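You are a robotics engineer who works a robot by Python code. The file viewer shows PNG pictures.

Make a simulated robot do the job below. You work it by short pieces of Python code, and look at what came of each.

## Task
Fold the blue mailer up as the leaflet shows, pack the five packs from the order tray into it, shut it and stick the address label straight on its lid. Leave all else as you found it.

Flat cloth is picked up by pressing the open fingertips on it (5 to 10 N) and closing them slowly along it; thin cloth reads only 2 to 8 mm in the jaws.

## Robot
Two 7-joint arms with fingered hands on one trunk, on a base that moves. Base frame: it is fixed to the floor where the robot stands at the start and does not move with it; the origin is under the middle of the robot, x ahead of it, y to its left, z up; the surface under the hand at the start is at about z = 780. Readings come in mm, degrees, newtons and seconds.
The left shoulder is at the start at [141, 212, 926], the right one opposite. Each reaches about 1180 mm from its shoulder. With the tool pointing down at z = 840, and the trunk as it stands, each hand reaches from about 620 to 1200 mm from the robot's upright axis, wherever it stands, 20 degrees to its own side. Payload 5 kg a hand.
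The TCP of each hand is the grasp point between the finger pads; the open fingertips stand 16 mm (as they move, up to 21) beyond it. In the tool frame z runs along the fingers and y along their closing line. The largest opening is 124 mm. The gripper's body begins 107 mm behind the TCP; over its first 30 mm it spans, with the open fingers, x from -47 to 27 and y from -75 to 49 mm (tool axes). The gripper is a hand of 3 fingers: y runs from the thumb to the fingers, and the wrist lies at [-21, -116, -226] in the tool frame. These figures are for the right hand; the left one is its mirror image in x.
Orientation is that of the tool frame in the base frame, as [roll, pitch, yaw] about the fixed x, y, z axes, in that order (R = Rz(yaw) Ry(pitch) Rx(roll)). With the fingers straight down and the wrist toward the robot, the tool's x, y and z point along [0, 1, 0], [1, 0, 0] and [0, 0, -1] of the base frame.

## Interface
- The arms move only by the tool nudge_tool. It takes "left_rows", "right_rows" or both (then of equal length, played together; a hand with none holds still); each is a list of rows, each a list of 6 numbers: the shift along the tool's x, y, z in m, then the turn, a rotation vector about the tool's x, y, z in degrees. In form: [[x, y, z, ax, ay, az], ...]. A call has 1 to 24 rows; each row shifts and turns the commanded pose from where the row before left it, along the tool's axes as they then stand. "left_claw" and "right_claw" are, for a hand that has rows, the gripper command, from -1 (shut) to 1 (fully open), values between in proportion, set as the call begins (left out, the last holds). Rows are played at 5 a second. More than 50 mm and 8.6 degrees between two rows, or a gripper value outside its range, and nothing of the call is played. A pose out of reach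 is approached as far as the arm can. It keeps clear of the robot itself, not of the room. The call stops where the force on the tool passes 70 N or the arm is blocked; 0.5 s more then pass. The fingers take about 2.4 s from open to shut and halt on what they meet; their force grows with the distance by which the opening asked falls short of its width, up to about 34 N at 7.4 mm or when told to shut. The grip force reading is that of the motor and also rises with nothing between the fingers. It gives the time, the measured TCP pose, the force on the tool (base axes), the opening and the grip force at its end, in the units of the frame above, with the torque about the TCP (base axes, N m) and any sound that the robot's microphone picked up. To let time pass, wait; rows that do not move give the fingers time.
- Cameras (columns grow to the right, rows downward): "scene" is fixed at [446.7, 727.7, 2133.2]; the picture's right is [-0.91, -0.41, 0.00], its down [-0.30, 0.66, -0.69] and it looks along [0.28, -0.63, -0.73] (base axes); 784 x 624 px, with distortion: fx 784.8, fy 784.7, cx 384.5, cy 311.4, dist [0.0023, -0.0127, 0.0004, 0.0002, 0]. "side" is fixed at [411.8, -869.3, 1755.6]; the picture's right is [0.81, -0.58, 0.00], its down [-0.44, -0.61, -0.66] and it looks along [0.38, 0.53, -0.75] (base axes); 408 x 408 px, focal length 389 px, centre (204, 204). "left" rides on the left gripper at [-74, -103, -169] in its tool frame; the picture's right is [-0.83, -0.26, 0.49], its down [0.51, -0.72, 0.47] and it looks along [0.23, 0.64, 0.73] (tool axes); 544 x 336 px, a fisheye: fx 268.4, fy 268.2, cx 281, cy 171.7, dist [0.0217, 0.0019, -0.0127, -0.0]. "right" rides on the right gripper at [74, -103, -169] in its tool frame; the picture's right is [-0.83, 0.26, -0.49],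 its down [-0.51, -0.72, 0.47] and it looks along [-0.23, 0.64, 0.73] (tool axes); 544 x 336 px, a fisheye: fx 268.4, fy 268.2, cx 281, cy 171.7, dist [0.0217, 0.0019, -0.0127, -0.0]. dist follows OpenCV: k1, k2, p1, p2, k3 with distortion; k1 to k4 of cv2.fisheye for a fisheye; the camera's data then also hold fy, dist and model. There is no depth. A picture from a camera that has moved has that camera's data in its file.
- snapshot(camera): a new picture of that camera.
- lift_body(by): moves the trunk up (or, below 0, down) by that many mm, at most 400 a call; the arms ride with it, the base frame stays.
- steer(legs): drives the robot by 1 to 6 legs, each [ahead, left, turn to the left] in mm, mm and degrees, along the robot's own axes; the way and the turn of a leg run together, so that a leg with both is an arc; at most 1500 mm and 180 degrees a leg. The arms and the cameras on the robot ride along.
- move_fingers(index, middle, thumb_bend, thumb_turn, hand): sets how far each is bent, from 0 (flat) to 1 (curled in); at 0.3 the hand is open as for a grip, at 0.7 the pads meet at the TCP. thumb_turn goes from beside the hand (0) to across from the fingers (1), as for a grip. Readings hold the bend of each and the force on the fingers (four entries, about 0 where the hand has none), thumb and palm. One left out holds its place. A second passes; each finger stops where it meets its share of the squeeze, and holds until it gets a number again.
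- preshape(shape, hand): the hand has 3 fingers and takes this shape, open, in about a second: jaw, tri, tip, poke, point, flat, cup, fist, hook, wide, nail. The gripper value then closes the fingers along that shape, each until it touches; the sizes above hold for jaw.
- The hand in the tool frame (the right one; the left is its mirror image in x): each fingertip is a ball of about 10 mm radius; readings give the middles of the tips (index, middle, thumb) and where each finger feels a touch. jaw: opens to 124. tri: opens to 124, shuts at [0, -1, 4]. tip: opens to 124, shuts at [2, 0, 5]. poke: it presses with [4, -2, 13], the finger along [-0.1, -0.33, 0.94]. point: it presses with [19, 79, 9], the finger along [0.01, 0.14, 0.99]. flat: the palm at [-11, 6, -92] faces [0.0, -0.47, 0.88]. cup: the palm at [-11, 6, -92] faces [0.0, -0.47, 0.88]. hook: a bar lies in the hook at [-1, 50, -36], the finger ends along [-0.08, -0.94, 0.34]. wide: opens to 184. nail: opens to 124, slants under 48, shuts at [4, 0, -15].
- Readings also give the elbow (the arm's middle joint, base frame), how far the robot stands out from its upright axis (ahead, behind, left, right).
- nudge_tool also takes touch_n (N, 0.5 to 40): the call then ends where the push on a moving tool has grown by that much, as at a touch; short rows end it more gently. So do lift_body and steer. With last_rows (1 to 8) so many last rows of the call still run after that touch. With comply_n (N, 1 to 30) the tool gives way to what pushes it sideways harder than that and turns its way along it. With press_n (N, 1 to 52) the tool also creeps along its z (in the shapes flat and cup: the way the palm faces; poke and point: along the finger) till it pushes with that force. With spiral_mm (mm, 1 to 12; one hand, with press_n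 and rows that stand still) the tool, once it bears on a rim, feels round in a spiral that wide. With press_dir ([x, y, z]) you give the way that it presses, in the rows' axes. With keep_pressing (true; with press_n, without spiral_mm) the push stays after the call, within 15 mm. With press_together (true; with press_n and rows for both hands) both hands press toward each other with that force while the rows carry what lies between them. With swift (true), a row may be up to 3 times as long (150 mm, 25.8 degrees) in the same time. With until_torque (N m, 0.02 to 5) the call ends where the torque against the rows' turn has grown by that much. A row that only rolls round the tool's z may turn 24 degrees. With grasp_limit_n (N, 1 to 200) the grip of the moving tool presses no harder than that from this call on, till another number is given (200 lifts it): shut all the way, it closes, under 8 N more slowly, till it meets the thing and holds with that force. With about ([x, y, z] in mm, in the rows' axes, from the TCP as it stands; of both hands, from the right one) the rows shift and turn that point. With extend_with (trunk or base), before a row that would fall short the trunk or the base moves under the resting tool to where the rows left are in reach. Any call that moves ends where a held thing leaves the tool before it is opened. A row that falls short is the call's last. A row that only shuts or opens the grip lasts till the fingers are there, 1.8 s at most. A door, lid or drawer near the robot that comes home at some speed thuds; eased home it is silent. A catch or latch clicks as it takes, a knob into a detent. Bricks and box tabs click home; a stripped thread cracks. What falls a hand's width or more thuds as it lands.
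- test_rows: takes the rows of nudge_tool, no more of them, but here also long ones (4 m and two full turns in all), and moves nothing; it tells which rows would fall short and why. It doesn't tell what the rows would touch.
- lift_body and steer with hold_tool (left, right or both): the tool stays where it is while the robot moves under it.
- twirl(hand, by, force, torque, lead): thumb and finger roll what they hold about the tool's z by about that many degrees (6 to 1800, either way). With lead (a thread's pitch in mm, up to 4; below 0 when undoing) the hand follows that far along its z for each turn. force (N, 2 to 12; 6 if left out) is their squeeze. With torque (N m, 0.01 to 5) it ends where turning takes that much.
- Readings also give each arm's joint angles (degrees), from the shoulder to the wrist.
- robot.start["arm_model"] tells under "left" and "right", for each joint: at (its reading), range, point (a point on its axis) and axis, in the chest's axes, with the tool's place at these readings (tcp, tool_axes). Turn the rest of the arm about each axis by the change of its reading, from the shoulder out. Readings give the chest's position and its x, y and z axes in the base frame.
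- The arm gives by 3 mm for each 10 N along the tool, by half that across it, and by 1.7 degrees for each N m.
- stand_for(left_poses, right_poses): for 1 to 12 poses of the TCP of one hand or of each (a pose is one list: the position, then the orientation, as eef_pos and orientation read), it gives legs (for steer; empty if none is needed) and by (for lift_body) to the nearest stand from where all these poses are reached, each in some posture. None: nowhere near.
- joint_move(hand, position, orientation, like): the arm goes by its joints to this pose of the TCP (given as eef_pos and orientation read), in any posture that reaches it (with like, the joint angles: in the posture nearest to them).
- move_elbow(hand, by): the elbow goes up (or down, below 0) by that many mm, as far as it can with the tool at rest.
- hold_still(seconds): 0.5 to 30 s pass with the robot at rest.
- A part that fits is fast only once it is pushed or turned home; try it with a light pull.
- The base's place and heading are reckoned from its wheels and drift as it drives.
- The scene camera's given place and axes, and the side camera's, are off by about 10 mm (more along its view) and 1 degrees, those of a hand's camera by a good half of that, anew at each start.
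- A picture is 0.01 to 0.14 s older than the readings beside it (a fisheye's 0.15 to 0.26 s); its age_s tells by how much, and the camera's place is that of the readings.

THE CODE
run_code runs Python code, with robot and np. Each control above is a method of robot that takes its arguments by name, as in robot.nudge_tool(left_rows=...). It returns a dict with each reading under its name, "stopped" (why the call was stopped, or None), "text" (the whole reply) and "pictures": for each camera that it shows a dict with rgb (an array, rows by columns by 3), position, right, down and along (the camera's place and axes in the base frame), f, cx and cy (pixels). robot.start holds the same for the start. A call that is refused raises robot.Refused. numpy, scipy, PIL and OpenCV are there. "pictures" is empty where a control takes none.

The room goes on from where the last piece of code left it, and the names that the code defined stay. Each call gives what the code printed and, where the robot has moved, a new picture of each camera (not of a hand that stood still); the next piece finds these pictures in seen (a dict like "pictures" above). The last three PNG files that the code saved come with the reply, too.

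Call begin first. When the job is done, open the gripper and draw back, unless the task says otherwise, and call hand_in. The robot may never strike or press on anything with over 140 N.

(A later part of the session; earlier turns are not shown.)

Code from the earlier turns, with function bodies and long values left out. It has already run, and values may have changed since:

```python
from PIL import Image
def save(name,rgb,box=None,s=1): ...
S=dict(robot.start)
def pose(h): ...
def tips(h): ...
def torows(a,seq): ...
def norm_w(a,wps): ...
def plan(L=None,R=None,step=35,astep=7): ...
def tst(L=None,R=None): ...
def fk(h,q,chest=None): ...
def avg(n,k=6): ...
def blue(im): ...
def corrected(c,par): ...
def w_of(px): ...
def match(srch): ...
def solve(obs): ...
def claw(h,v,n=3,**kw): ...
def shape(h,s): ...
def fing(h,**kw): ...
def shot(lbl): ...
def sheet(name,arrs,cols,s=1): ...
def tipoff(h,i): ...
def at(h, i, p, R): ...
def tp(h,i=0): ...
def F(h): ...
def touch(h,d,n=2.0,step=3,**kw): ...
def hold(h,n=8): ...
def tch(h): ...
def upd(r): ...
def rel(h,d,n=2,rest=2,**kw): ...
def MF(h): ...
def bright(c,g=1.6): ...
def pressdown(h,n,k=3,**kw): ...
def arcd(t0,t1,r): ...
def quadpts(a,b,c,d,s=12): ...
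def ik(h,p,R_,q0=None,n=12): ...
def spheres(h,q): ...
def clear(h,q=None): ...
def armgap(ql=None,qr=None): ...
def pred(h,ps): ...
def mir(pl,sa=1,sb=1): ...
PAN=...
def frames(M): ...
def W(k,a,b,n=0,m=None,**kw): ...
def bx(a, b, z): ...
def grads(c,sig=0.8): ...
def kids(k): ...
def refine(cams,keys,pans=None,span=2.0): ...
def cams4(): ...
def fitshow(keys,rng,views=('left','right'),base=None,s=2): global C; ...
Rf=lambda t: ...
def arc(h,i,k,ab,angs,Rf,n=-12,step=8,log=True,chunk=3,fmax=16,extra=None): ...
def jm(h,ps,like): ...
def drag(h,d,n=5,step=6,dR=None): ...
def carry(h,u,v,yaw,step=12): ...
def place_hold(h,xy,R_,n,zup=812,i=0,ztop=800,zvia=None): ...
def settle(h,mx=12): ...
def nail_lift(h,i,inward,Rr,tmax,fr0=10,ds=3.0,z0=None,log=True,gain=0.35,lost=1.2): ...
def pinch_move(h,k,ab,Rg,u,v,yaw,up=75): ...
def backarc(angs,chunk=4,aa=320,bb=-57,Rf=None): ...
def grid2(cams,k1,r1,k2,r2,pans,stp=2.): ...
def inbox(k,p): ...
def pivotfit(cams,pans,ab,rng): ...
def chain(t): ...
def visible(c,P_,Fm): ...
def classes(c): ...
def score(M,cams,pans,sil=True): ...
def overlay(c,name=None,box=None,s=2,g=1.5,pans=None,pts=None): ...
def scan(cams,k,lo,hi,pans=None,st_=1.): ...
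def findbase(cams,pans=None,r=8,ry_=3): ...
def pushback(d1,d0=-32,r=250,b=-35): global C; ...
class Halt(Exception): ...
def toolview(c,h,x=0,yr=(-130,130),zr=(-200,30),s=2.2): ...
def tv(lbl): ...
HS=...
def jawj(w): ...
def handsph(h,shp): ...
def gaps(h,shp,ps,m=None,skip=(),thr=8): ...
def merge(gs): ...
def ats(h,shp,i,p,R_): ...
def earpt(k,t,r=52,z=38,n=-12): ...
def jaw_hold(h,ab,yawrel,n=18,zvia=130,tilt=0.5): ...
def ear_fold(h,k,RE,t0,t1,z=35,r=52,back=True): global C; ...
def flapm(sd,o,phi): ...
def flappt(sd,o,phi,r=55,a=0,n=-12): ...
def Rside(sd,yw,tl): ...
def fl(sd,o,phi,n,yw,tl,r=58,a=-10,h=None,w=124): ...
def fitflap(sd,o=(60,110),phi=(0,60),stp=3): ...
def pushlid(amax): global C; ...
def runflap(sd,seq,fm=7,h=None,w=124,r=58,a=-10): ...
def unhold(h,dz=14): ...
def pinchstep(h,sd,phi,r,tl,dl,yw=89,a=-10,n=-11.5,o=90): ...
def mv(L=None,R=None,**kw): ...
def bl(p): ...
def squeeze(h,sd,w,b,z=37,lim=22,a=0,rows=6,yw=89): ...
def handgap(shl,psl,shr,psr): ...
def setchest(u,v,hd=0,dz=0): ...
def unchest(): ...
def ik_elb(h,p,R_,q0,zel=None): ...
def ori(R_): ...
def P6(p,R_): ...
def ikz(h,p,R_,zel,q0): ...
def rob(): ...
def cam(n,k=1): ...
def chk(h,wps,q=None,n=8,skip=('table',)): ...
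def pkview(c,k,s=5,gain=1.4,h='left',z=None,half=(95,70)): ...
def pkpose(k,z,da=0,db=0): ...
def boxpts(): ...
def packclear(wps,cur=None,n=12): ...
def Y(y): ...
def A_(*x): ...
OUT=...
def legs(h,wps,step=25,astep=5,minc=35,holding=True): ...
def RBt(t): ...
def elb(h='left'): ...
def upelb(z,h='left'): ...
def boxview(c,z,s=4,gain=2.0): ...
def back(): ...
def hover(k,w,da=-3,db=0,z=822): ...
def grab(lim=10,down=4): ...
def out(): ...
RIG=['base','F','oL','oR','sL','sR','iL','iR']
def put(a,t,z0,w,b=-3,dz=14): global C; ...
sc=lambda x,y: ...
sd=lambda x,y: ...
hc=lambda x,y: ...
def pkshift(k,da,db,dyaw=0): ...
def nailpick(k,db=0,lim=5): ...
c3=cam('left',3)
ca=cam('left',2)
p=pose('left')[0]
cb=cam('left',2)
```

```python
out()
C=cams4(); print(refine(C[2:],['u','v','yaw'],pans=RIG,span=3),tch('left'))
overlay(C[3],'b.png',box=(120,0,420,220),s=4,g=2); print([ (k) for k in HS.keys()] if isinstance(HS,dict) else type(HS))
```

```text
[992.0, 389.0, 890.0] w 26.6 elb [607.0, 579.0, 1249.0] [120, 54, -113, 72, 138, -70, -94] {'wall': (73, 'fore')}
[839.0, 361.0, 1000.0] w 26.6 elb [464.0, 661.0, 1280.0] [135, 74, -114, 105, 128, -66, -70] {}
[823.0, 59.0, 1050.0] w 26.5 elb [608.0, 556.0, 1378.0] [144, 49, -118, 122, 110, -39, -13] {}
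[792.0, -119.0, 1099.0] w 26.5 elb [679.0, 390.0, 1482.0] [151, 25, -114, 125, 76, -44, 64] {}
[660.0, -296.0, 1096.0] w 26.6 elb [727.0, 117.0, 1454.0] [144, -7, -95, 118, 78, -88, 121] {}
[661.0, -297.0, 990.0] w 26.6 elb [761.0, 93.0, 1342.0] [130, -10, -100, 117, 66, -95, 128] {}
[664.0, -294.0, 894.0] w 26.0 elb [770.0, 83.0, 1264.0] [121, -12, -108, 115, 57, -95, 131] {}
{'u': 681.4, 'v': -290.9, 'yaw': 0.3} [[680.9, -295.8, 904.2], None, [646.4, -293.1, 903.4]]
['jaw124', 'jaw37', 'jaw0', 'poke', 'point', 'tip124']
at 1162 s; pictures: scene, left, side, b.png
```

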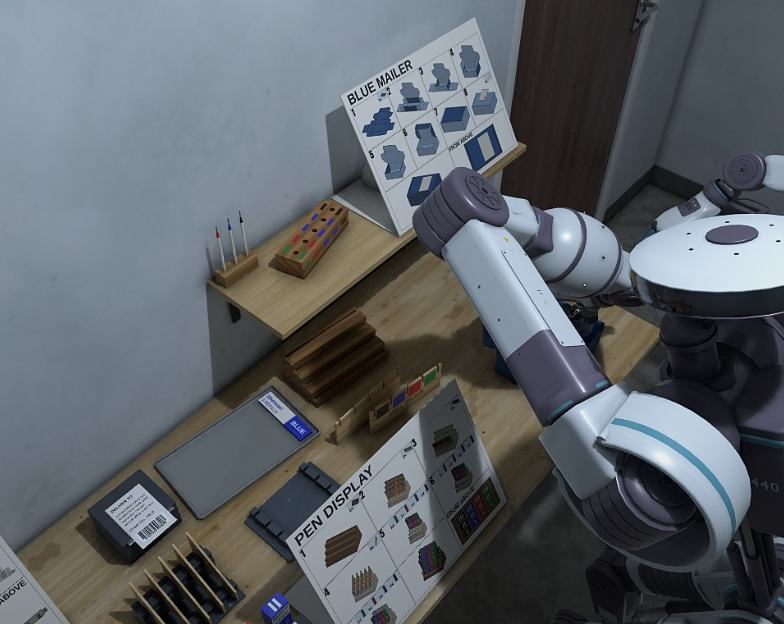

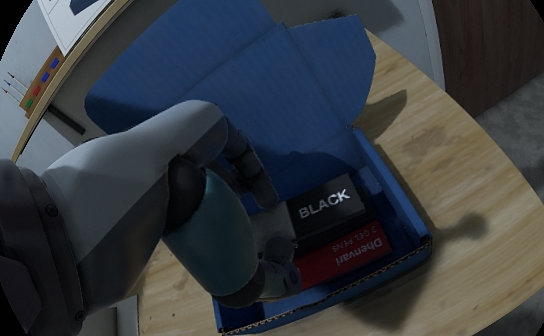

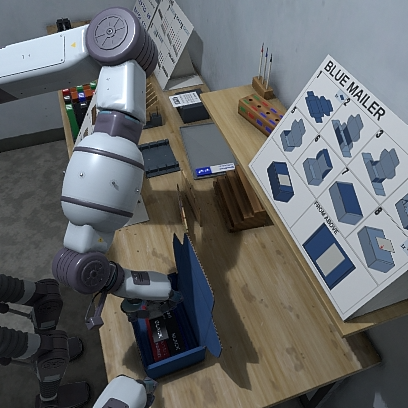

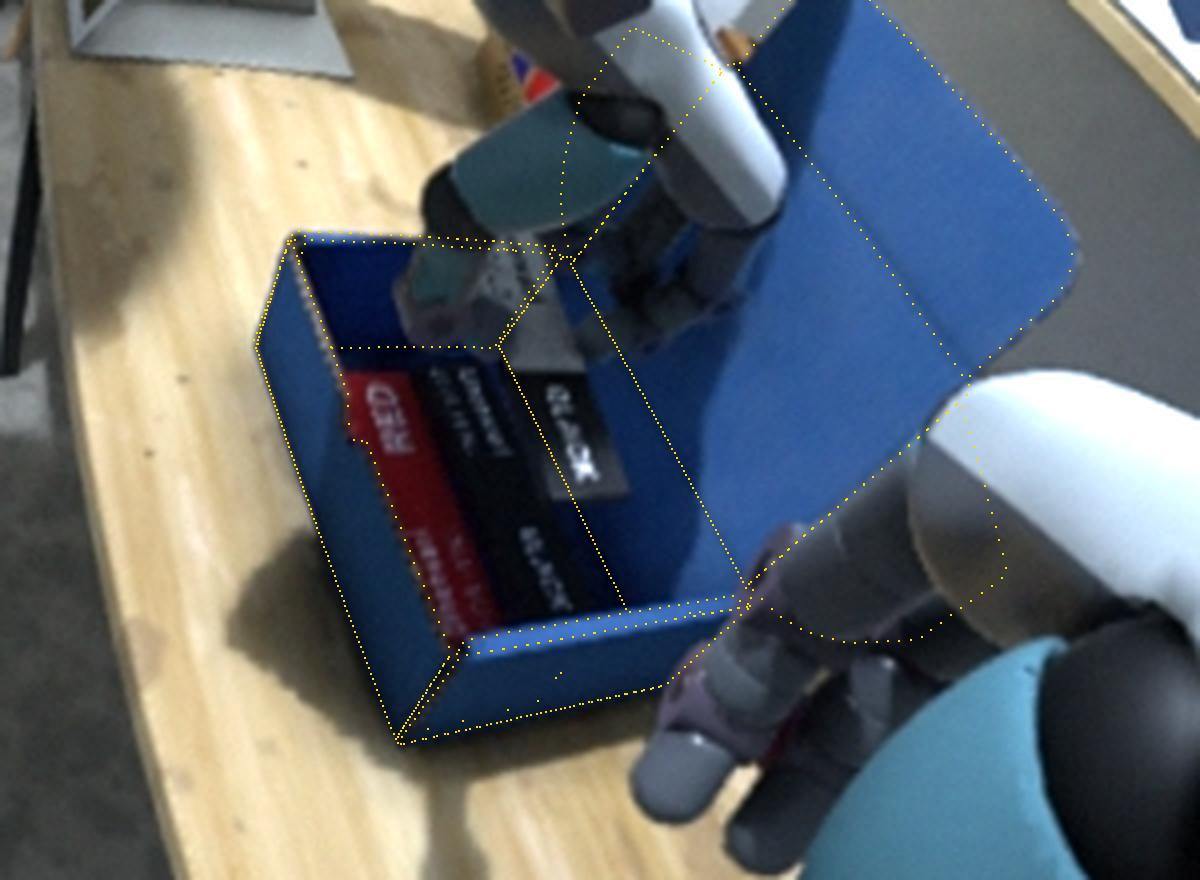

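```python
def put(a,t,z0,w,b=-3,dz=14,z1=85):
    legs('left',[(bx(a*0.3,b,z1),RBt(t*0.6))],step=18,minc=45); upelb(1340)
    legs('left',[(bx(a,b,z0),RBt(t))],step=16,minc=45); upelb(1290)
    r=touch('left',[0,0,-dz],1.5,step=4); print(bl(pose('left')[0]),F('left'),elb().round(),clear('left'),tch('left'))
    claw('left',w/62-1,3,grasp_limit_n=200); print(S['left_width'],F('left'),tch('left'))
    upelb(1290)
    legs('left',[(bx(a*0.5,b,z0+30),RBt(t)),(bx(-10,b,125),RBt(0))],step=25,astep=7,minc=30,holding=False)
    global C
    C=cams4(); print(refine(C[2:],['u','v','yaw'],pans=RIG)); save('a.png',bright(C[2],2),None,2)
put(7,3,33,38,b=2,z1=72)
Image.fromarray(boxview(C[2],35)).save('b.png')
```

```text
[683.0, -288.0, 850.0] w 26.0 elb [763.0, 69.0, 1279.0] [123, -14, -116, 113, 55, -88, 134] {}
[686.0, -289.0, 814.0] w 26.0 elb [761.0, 60.0, 1251.0] [120, -15, -119, 111, 51, -88, 135] {}
  >> ["stopped in row 4 (left hand): the force on the tool changed by as much as was asked; the commanded pose now lies on the row's line, as far along as the tool got"]
[ 5.4  4.2 26. ] [ 1.   0.9 -0.3] [ 761.   54. 1256.] {} [[701.9, -288.0, 815.0], None, [668.1, -286.8, 811.8]]
40.6 [ 0.5 -0.4 -0.5] None
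[685.0, -291.0, 842.0] w 38.9 elb [765.0, 72.0, 1253.0] [119, -14, -115, 112, 51, -91, 133] {}
[671.0, -287.0, 907.0] w 38.9 elb [774.0, 113.0, 1212.0] [114, -8, -103, 116, 51, -101, 125] {}
{'u': 686.2, 'v': -292.7, 'yaw': 0.7}
at 1173 s; pictures: scene, left, side, a.png, b.png
```

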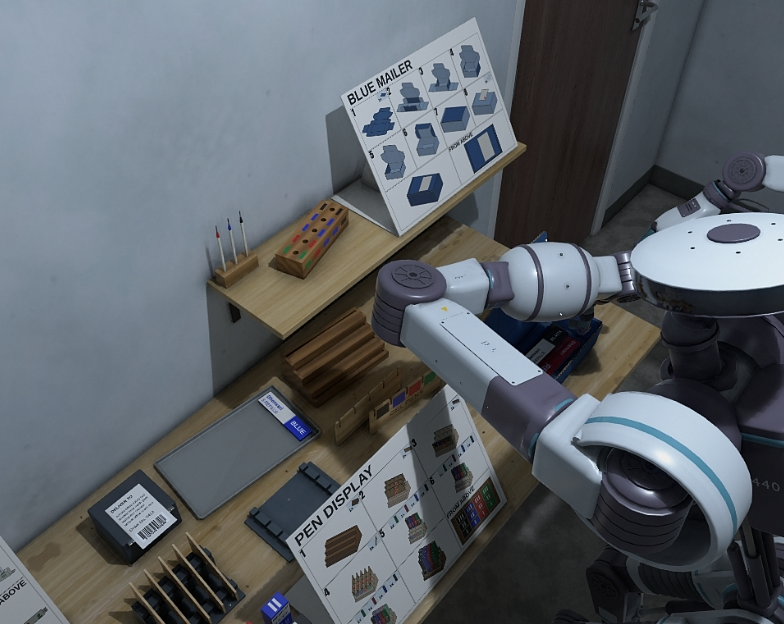

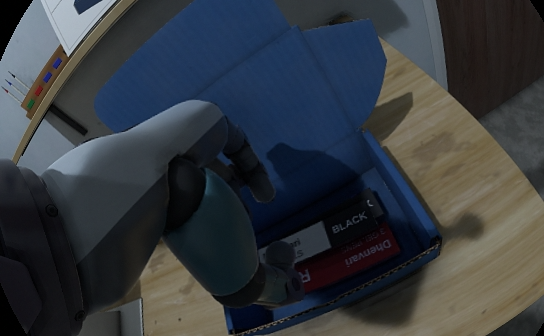

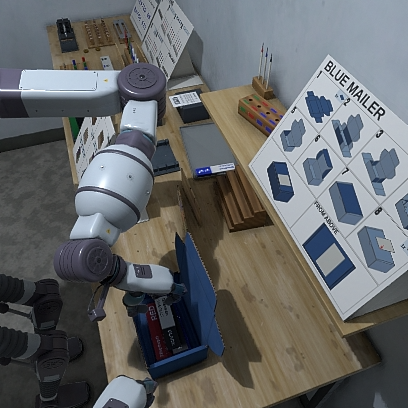

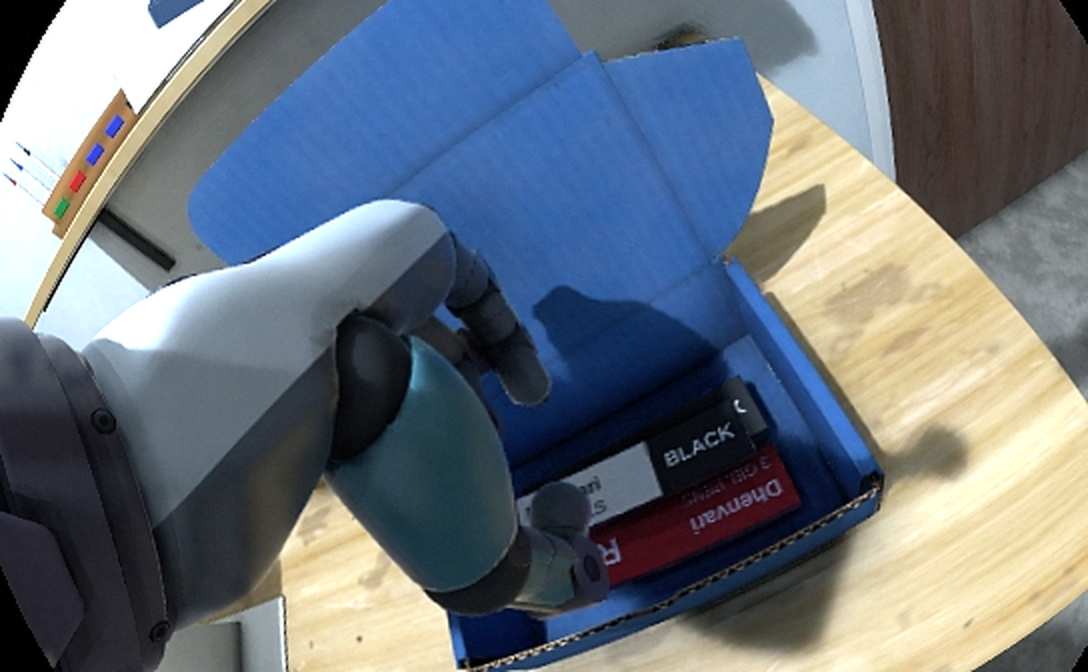

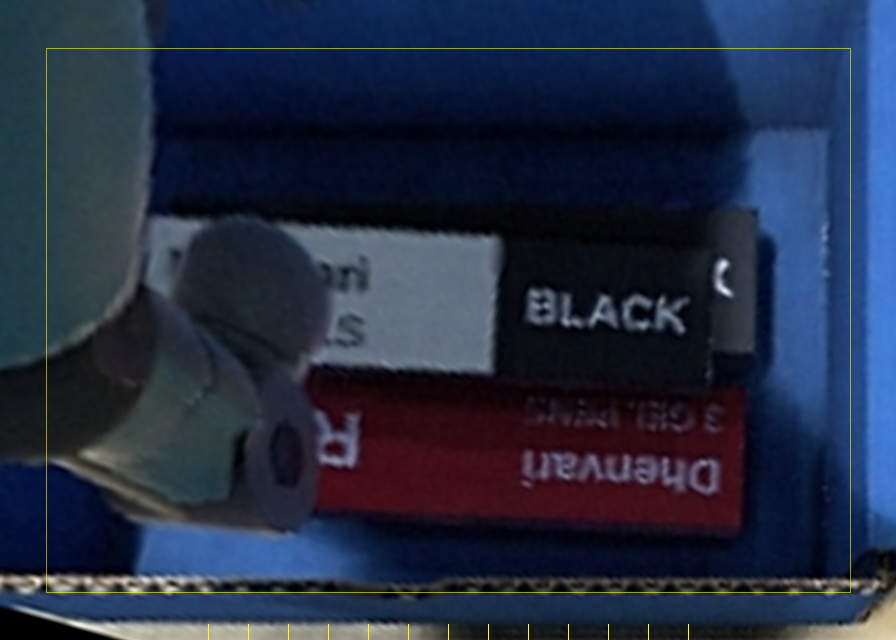

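```python
back()
shape('left','jaw'); claw('left',50/62-1,6,grasp_limit_n=200)
chk('left',[pkpose('br',845,-3,60),pkpose('br',830,-3,30)])
mv(L=[pkpose('br',850,-3,70)],step=25,quiet=True); ca=cam('left',3)
mv(L=[pkpose('br',828,-3,28)],step=15,quiet=True); print(elb().round(),clear('left'))
c3=cam('left',3); sheet('a.png',[pkview(c3,'br'),pkview(ca,'br')],2); sheet('b.png',[bright(c,1.6)[30:200,150:380] for c in(c3,ca)],2,3)
```

```text
[659.0, -296.0, 1093.0] w 38.9 elb [755.0, 121.0, 1388.0] [134, -7, -90, 118, 72, -98, 119] {}
[789.0, -119.0, 1101.0] w 38.9 elb [723.0, 421.0, 1350.0] [132, 30, -94, 126, 72, -63, 58] {}
[826.0, 60.0, 1049.0] w 38.9 elb [615.0, 570.0, 1275.0] [122, 53, -93, 121, 100, -52, -9] {}
[841.0, 361.0, 1000.0] w 38.9 elb [463.0, 664.0, 1277.0] [132, 74, -111, 105, 128, -67, -70] {}
[988.0, 391.0, 887.0] w 38.9 elb [610.0, 583.0, 1259.0] [122, 54, -117, 72, 140, -69, -95] {'wall': (74, 'fore')}
[1013.0, 278.0, 845.0] q [119, 45, -117, 73, 141, -60, -91] elb [663.0, 530.0, 1241.0] e0 {'wall': (51, 'fore'), 'shelf': (71, 'hand')}
[1009.0, 248.0, 830.0] q [118, 44, -117, 74, 140, -58, -89] elb [672.0, 520.0, 1236.0] e0 {'shelf': (60, 'hand'), 'wall': (52, 'fore'), 'stairs': (73, 'hand')}
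[ 671.  523. 1233.] {'shelf': (60, 'fore'), 'stairs': (72, 'hand'), 'wall': (56, 'fore')}
at 1192 s; pictures: scene, left, side, a.png, b.png
```

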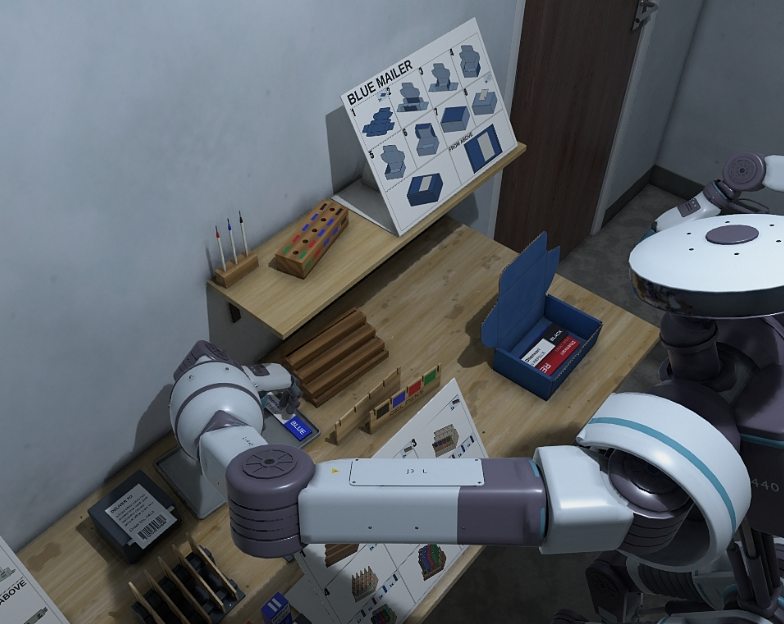

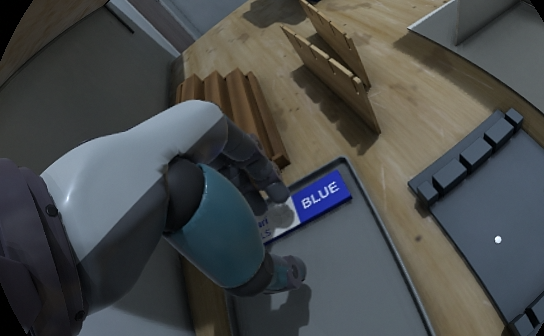

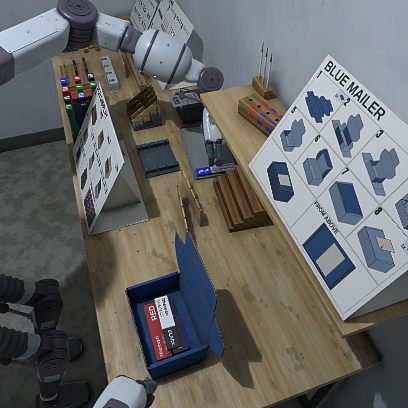

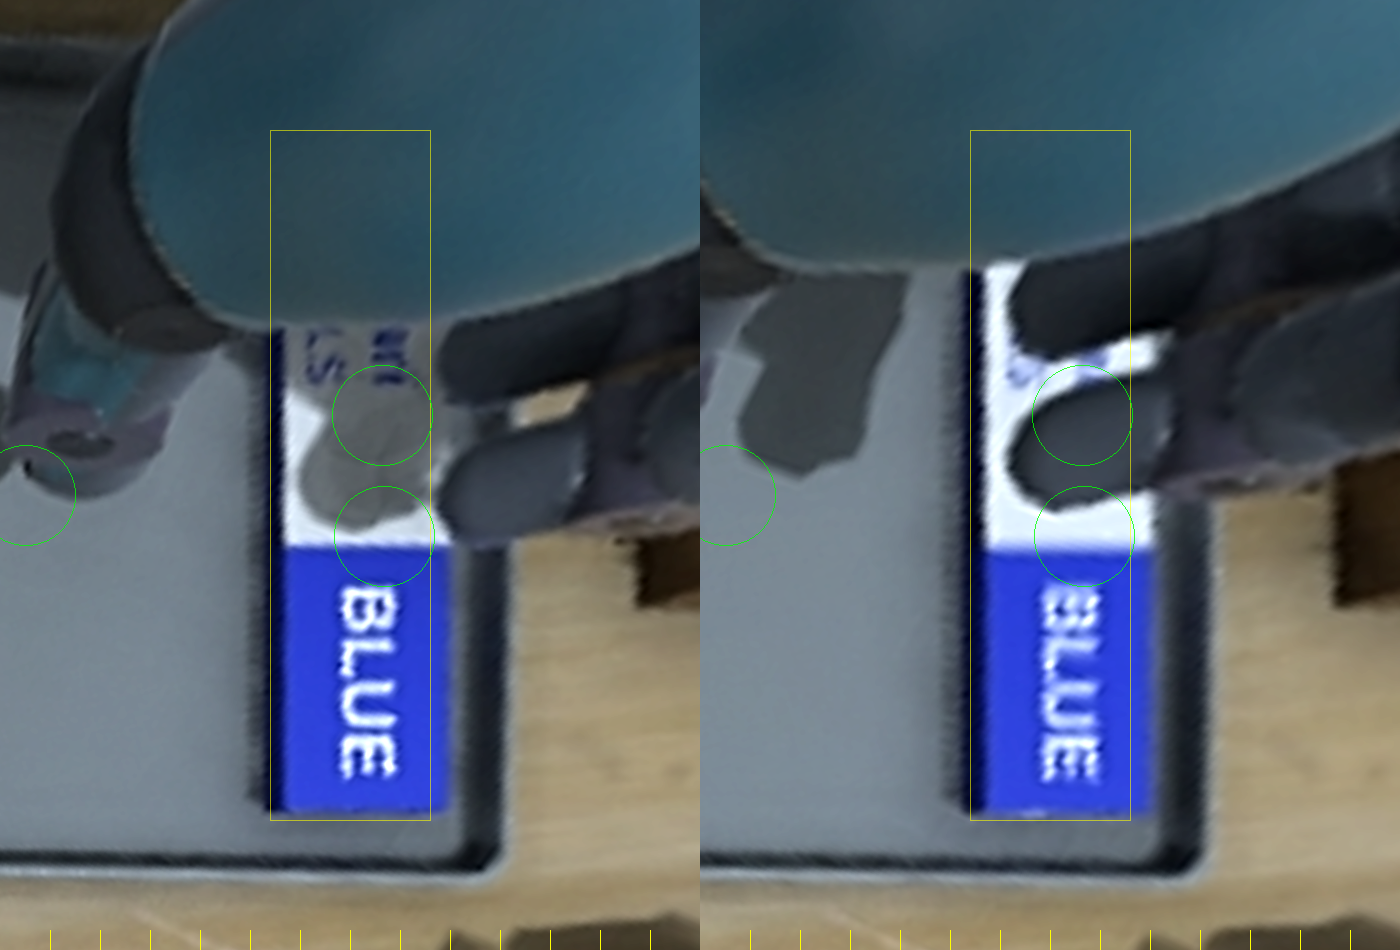

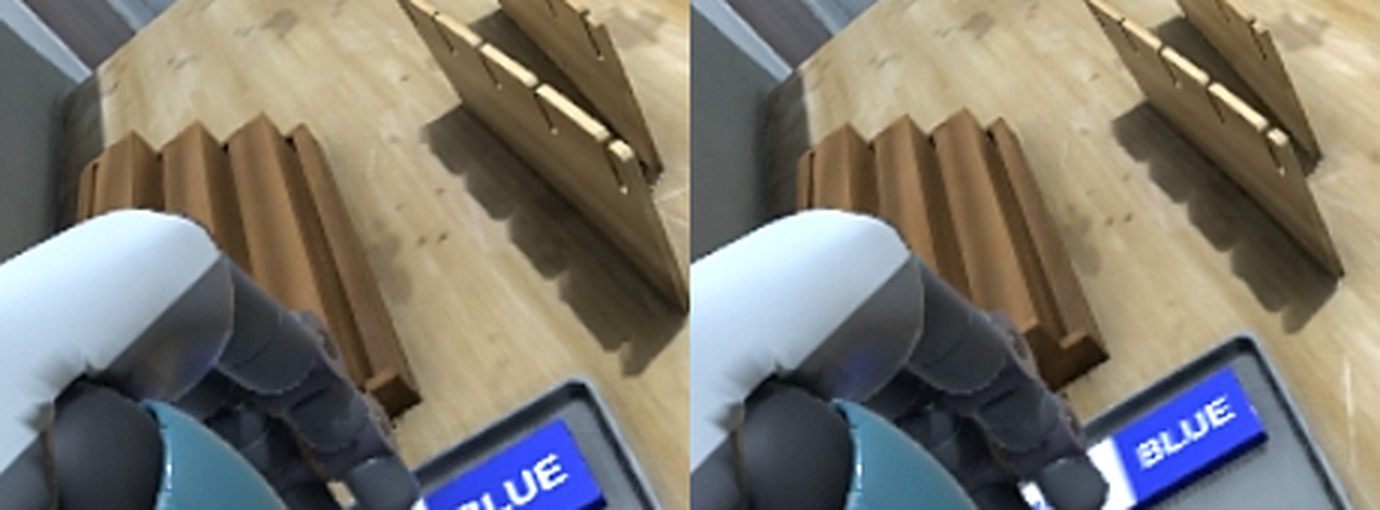

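```python
pkshift('br',1.5,-3.5)
claw('left',88/62-1,5); ft=np.array(S['left_fingertips']); print(ft)
db=-20.5+ft[:2,1].mean()
mv(L=[pkpose('br',815,-3.5,db)],step=10,quiet=True)
r=touch('left',[0,0,-13],1.2,step=2); print(pose('left')[0].round(1),tips('left').round(1),tch('left'))
z=pose('left')[0][2]
r=mv(L=[pkpose('br',z,-3.5,db+6),pkpose('br',z-1.5,-3.5,db+14),pkpose('br',z-3,-3.5,db+42)],step=3,touch_n=6,quiet=True); print(pose('left')[0].round(1),F('left'),tch('left'),tips('left').round(1),elb().round())
c3=cam('left',3); sheet('a.png',[pkview(c3,'br')],1)
```

```text
[[ -8.4  53.7   5.3]
 [ 14.8  52.4   5.3]
 [  1.  -54.9   4. ]]
  >> ["stopped in row 7 (left hand): the force on the tool changed by as much as was asked; the commanded pose now lies on the row's line, as far along as the tool got"]
[1010.4  247.6  804.9] [[ 996.   195.2  799.7]
 [1019.2  193.8  799.7]
 [1017.6  302.   800.8]] [[993.7, 195.5, 793.4], None, None]
[1015.7  286.8  802.4] [ 0.3 -0.3  0.7] None [[1000.6  233.9  797.3]
 [1024.4  233.1  796.9]
 [1020.9  341.3  799.5]] [ 666.  525. 1208.]
at 1200 s; pictures: scene, left, side, a.png
```

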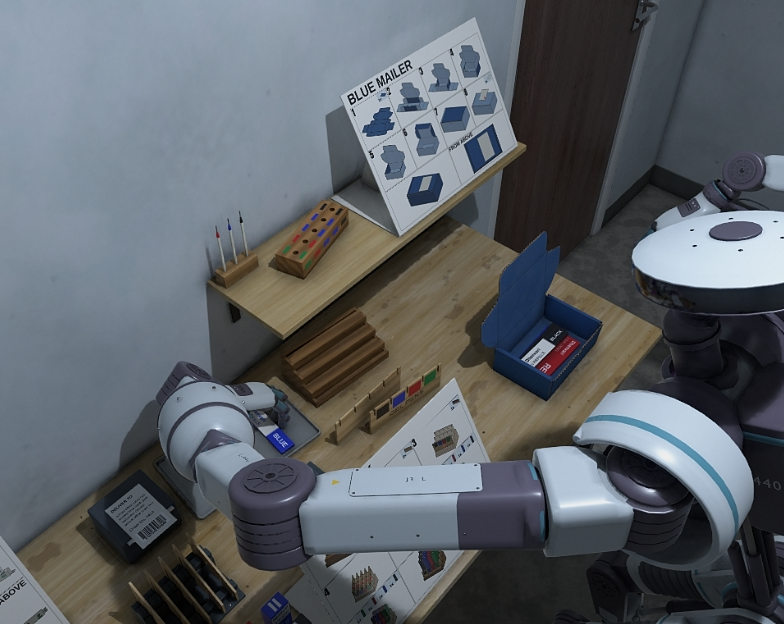

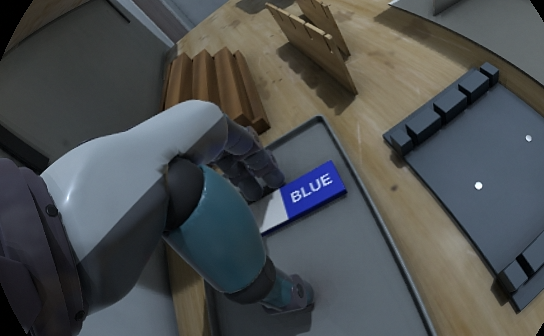

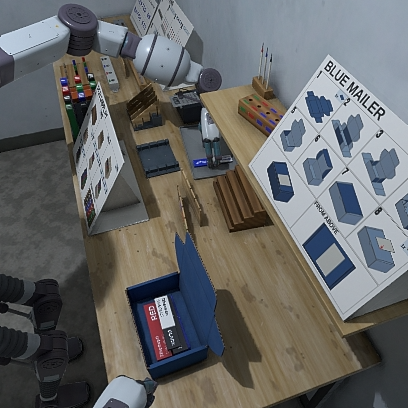

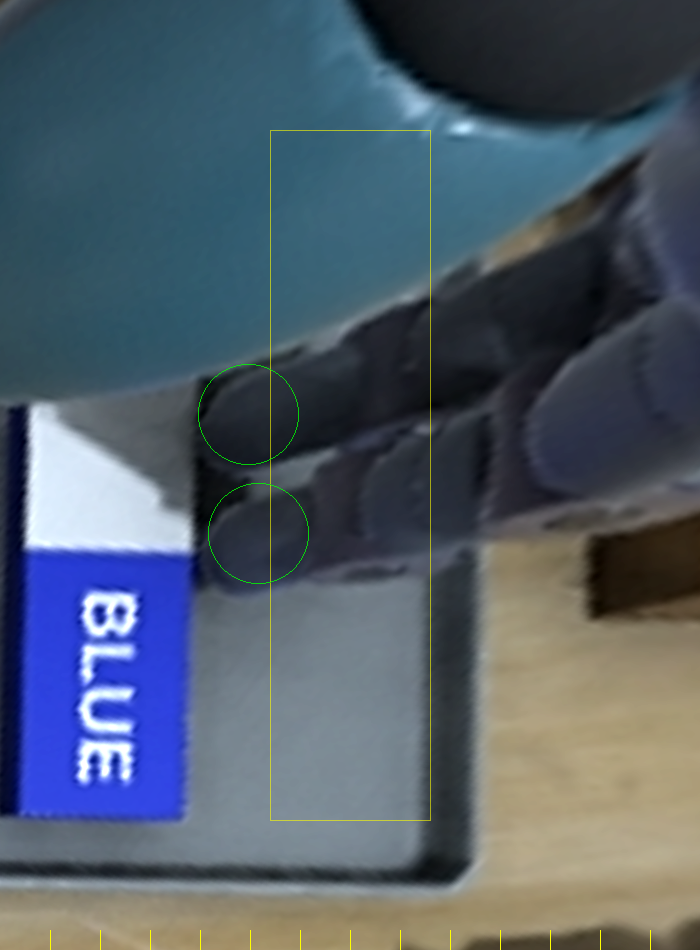

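```python
pkshift('br',0,47.8,-1.7)
mv(L=[pose('left')[0]+[0,0,30]],step=10,quiet=True)
shape('left','nail'); claw('left',42/62-1,7,grasp_limit_n=200)
mv(L=[pkpose('br',810,3.2,0)],step=10,quiet=True)
c3=cam('left',2); sheet('a.png',[pkview(c3,'br')],1)
nailpick('br')
ca=cam('left',2)
p=pose('left')[0]
mv(L=[p+[0,30,5],p+[0,60,15],p+[0,30,0],p+[0,60,15],p+[-20,60,0],p+[0,60,10]],step=40,quiet=True); print('w',S['left_width'],S['left_finger forces'],tch('left'),tips('left').round(1))
cb=cam('left',2); sheet('b.png',[bright(c,1.5)[130:320,190:400] for c in(ca,cb)],2,3)
```

```text
[ 0.2 -0.3 -0.3] None [[1011.5  232.7  801.9]
 [1032.9  265.4  843. ]
 [1020.8  294.8  804. ]] [ 678.  509. 1196.] {'penleaf': (78, 'fore'), 'shelf': (86, 'fore'), 'stairs': (63, 'hand'), 'table': (72, 'hand'), 'wall': (41, 'fore')}
  >> ["stopped in row 6 (left hand): the force on the tool changed by as much as was asked; the commanded pose now lies on the row's line, as far along as the tool got"]
[1019.7  262.2  780.8] [-0.6  0.   1.8] [[1008.2, 237.5, 785.0], None, None]
[1019.8  262.   780.4] [ 0.9 -0.5  4. ] [[1008.1, 237.9, 784.0], None, None]
w 28.4 [1019.4  263.6  778.9] [ 0.3 -0.1  3.5] [[1012.1, 248.2, 790.0], None, [1018.7, 281.7, 792.1]] [5.4, 0.0, 0.0, 0.0, 5.5, 0.0]
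w 27.1 [4.2, 0.0, 0.0, 0.0, 4.6, 0.0] [[1015.0, 249.0, 809.2], None, [1022.5, 281.6, 806.7]] [[1010.9  240.9  816.3]
 [1033.1  264.9  870.2]
 [1020.4  290.1  816.2]] [ 676.  513. 1200.] {'penleaf': (82, 'fore'), 'shelf': (80, 'fore'), 'stairs': (67, 'hand'), 'table': (86, 'hand'), 'wall': (41, 'fore')}
w 26.8 [4.2, 0.0, 0.0, 0.0, 4.4, 0.0] [[1016.1, 308.9, 819.7], None, [1023.2, 341.1, 816.3]] [[1011.   301.1  826.5]
 [1033.2  325.2  880.4]
 [1020.5  350.3  826.3]]
at 1215 s; pictures: scene, left, side, a.png, b.png
```

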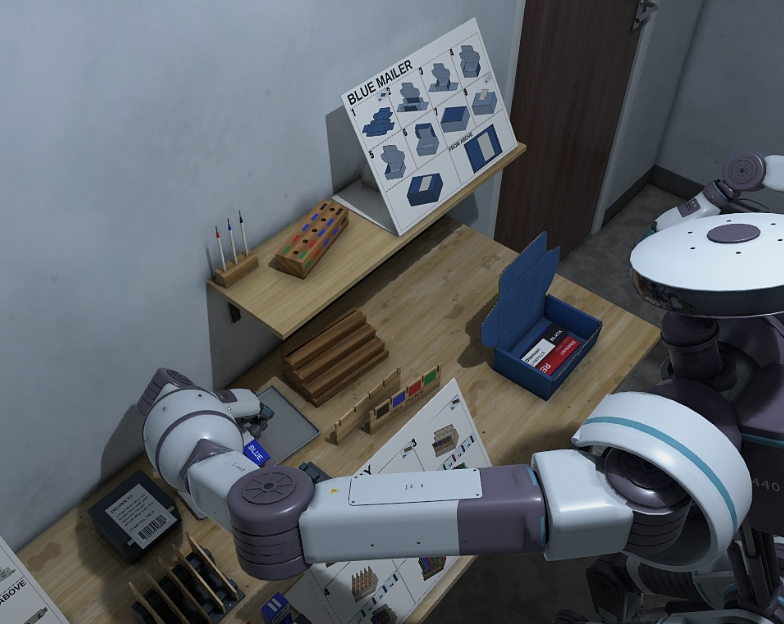

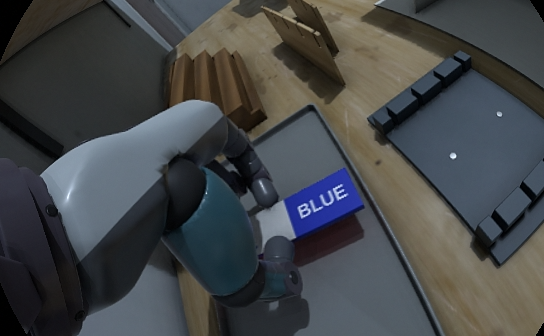

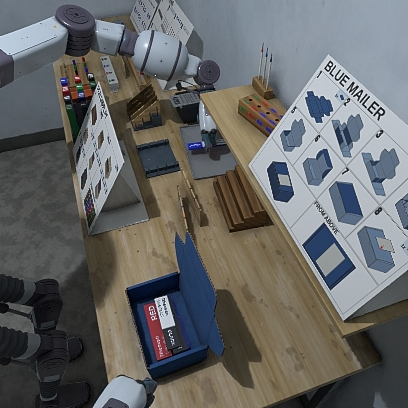

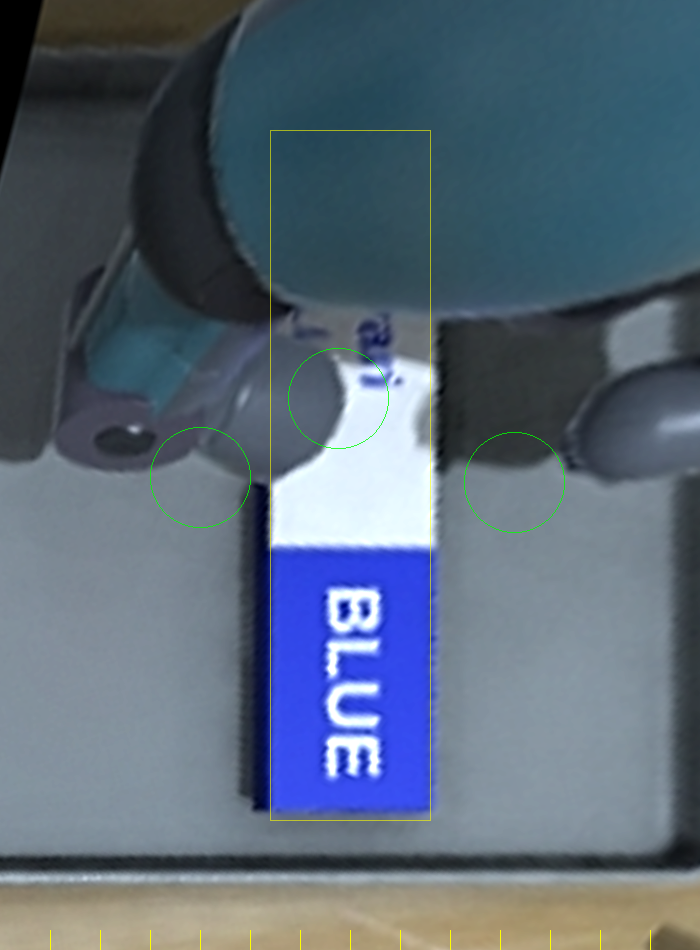

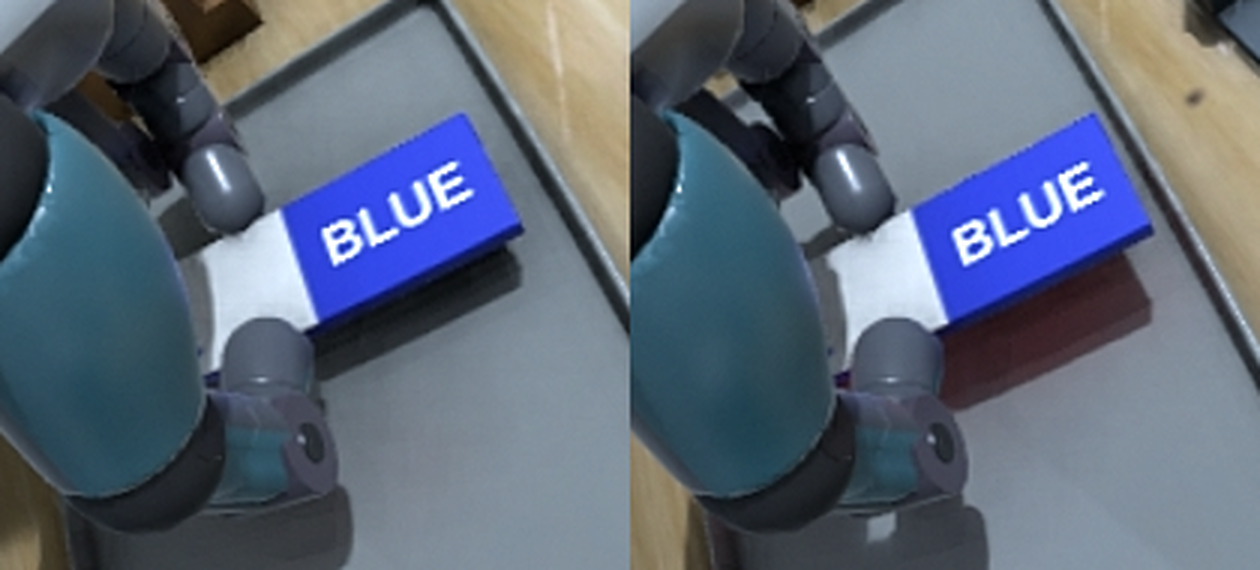

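```python
out()
C=cams4(); print(refine(C[2:],['u','v','yaw'],pans=RIG,span=3),tch('left'))
put(6,4,41,38,b=3,z1=76)
Image.fromarray(boxview(C[2],42)).save('b.png')
```

```text
[990.0, 389.0, 890.0] w 26.8 elb [608.0, 580.0, 1254.0] [121, 54, -114, 72, 138, -69, -95] {'wall': (75, 'fore')}
[840.0, 360.0, 999.0] w 27.1 elb [462.0, 664.0, 1285.0] [136, 73, -116, 105, 128, -66, -70] {}
[825.0, 59.0, 1051.0] w 27.1 elb [612.0, 552.0, 1389.0] [146, 48, -120, 122, 112, -38, -14] {}
[791.0, -120.0, 1103.0] w 27.1 elb [683.0, 393.0, 1479.0] [151, 26, -113, 126, 76, -45, 65] {}
[659.0, -297.0, 1094.0] w 27.1 elb [728.0, 120.0, 1446.0] [143, -7, -94, 118, 77, -89, 120] {}
[661.0, -294.0, 991.0] w 26.8 elb [752.0, 87.0, 1374.0] [134, -11, -102, 117, 69, -91, 129] {}
[671.0, -298.0, 895.0] w 26.8 elb [769.0, 89.0, 1248.0] [119, -11, -107, 114, 56, -96, 129] {}
{'u': 686.2, 'v': -291.6, 'yaw': 0.5} [[687.8, -298.5, 903.9], None, [654.6, -296.3, 900.5]]
[687.0, -286.0, 856.0] w 26.8 elb [762.0, 78.0, 1271.0] [122, -13, -114, 113, 54, -90, 133] {}
[694.0, -290.0, 820.0] w 26.8 elb [757.0, 48.0, 1272.0] [124, -17, -120, 111, 53, -87, 138] {}
  >> ["stopped in row 4 (left hand): the force on the tool changed by as much as was asked; the commanded pose now lies on the row's line, as far along as the tool got"]
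[ 6.2  0.3 34.7] [-0.1 -0.   0.5] [ 763.   60. 1248.] {} [[707.6, -293.5, 825.0], None, [674.3, -292.9, 820.0]]
37.3 [-0.1 -0.   0. ] [[762.4, -293.5, 867.4], None, None]
[689.0, -291.0, 851.0] w 38.3 elb [761.0, 66.0, 1268.0] [122, -14, -116, 113, 52, -91, 134] {}
[676.0, -289.0, 905.0] w 38.3 elb [774.0, 110.0, 1219.0] [116, -9, -103, 115, 53, -101, 125] {}
{'u': 688.0, 'v': -293.9, 'yaw': 0.2}
at 1243 s; pictures: scene, left, side, a.png, b.png
```

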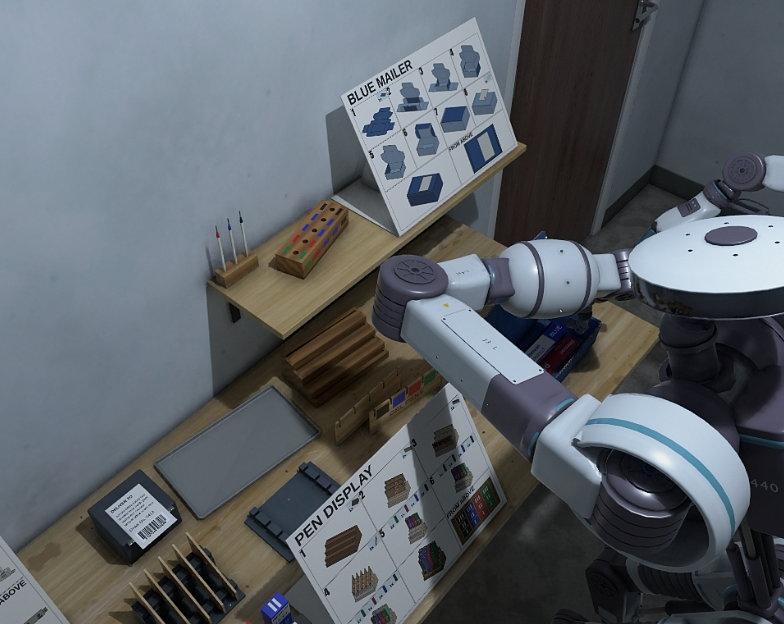

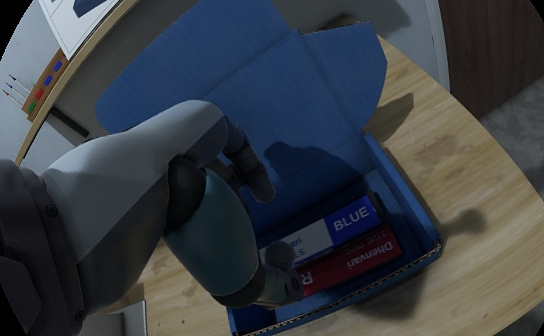

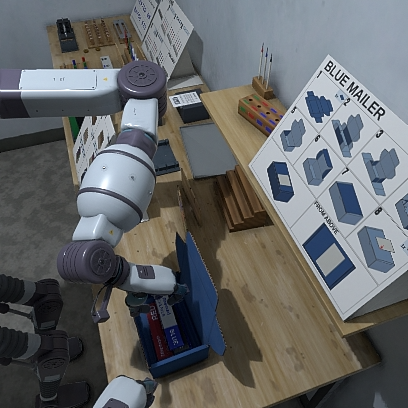

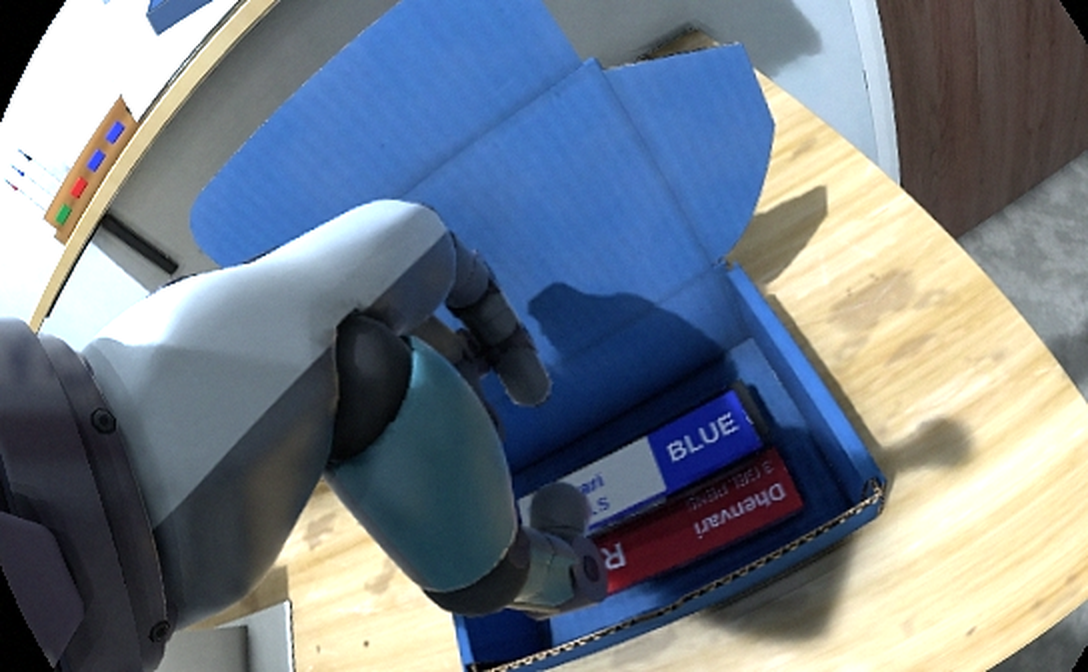

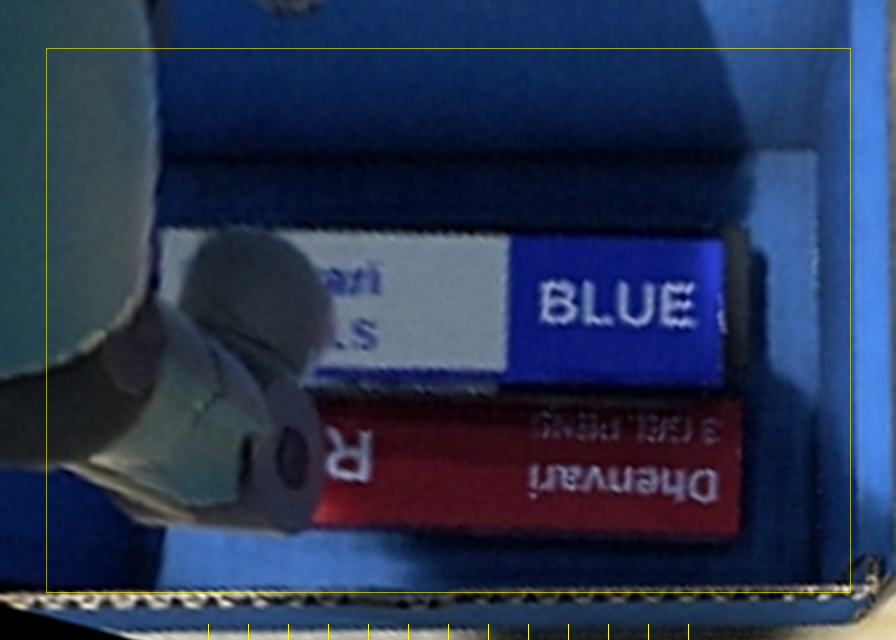

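```python
upelb(1330)
legs('left',[OUT[4]],step=35,astep=7,holding=False); upelb(1450)
legs('left',[(A_(740,-60,1130),Y(-45)),(A_(700,300,1150),Y(-55))],step=35,astep=7,holding=False)
for k in('lid','tuck','wL','Bk','F','oL','sL','iL'): print(k,PAN[k])
print(HS)
c=cam('side',6); save('a.png',bright(c,1.0),(245,50,408,325),4)
```

```text
[660.0, -294.0, 1094.0] w 38.2 elb [756.0, 124.0, 1389.0] [135, -7, -90, 118, 72, -98, 119] {}
[738.0, -59.0, 1131.0] w 38.2 elb [684.0, 479.0, 1361.0] [133, 38, -90, 135, 75, -66, 58] {}
[700.0, 298.0, 1152.0] w 38.2 elb [335.0, 691.0, 1259.0] [132, 90, -85, 135, 110, -68, -8] {}
lid ('Bk', ((139.5, 0), (1, 0)), [(139.5, -97.5), (139.5, 97.5), (274, 97.5), (274, -97.5)])
tuck ('lid', ((274, 0), (1, 0)), [(274, -92.5), (274, 92.5), (322, 92.5), (334, 87.5), (340, 75), (340, -75), (334, -87.5), (322, -92.5)])
wL ('lid', ((0, 97.5), (0, 1)), [(141, 97.5), (147, 116), (156, 130), (172, 145), (200, 160), (247, 160), (268, 97.5)])
Bk ('base', ((69.5, 0), (1, 0)), [(69.5, -105.5), (69.5, 105.5), (139.5, 105.5), (139.5, -105.5)])
F ('base', ((-69.5, 0), (-1, 0)), [(-69.5, -105.5), (-69.5, 105.5), (-140, 105.5), (-140, 10), (-133, 8), (-129.5, 0), (-133, -8), (-140, -10), (-140, -105.5)])
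oL ('base', ((0, 108), (0, 1)), [(-70.5, 108), (-70.5, 180), (70.5, 180), (70.5, 108)])
sL ('oL', ((0, 180), (0, 1)), [(-66, 180), (-66, 186), (66, 186), (66, 180)])
iL ('sL', ((0, 186), (0, 1)), [(-66, 186), (-64, 256), (64, 256), (66, 186)])
{'jaw124': [(9, 56, -43), (9, 66, -12), (9, 71, 4), (-14, 72, -50), (-15, 74, -15), (-16, 71, 5), (6, -53, -60), (2, -69, -20), (0, -72, 2)], 'jaw37': [(9, 47, -40), (9, 38, -9), (8.5, 28, 5), (-14, 56, -40), (-15, 42, -9), (-15, 28, 5), (6, -47, -60), (2, -43, -18), (0, -30, 4)], 'jaw0': [(9, 24, -40), (8, 13, -9), (8, 7, 4), (-14, 38, -36), (-15, 16, -10), (-15, 6, 3), (6, -34, -58), (2, -19, -19), (0, -8, 2)], 'poke': [(7, 18, -41), (5, 8, -11), (4, 2.6, 4), (-13, 37, -35), (-13, 3, -37), (-13, -4, -57), (8, -53, -62), (8, -28, -30), (9, -3, -49)], 'point': [(15, 67, -48), (18, 78, -16), (19, 78, 0), (-13, 25, -37), (-13, -5, -45), (-13, -9, -68), (18, -24, -60), (22, 9, -32), (23, 36, -33)], 'tip124': [(4, 55, -42), (1, 64, -13), (0, 71, 3), (-13, 38, -36), (-13, 3, -37), (-13, -4, -57), (6, -53, -60), (2, -69, -20), (0, -72, 2)]}
at 1253 s; pictures: scene, left, side, a.png
```

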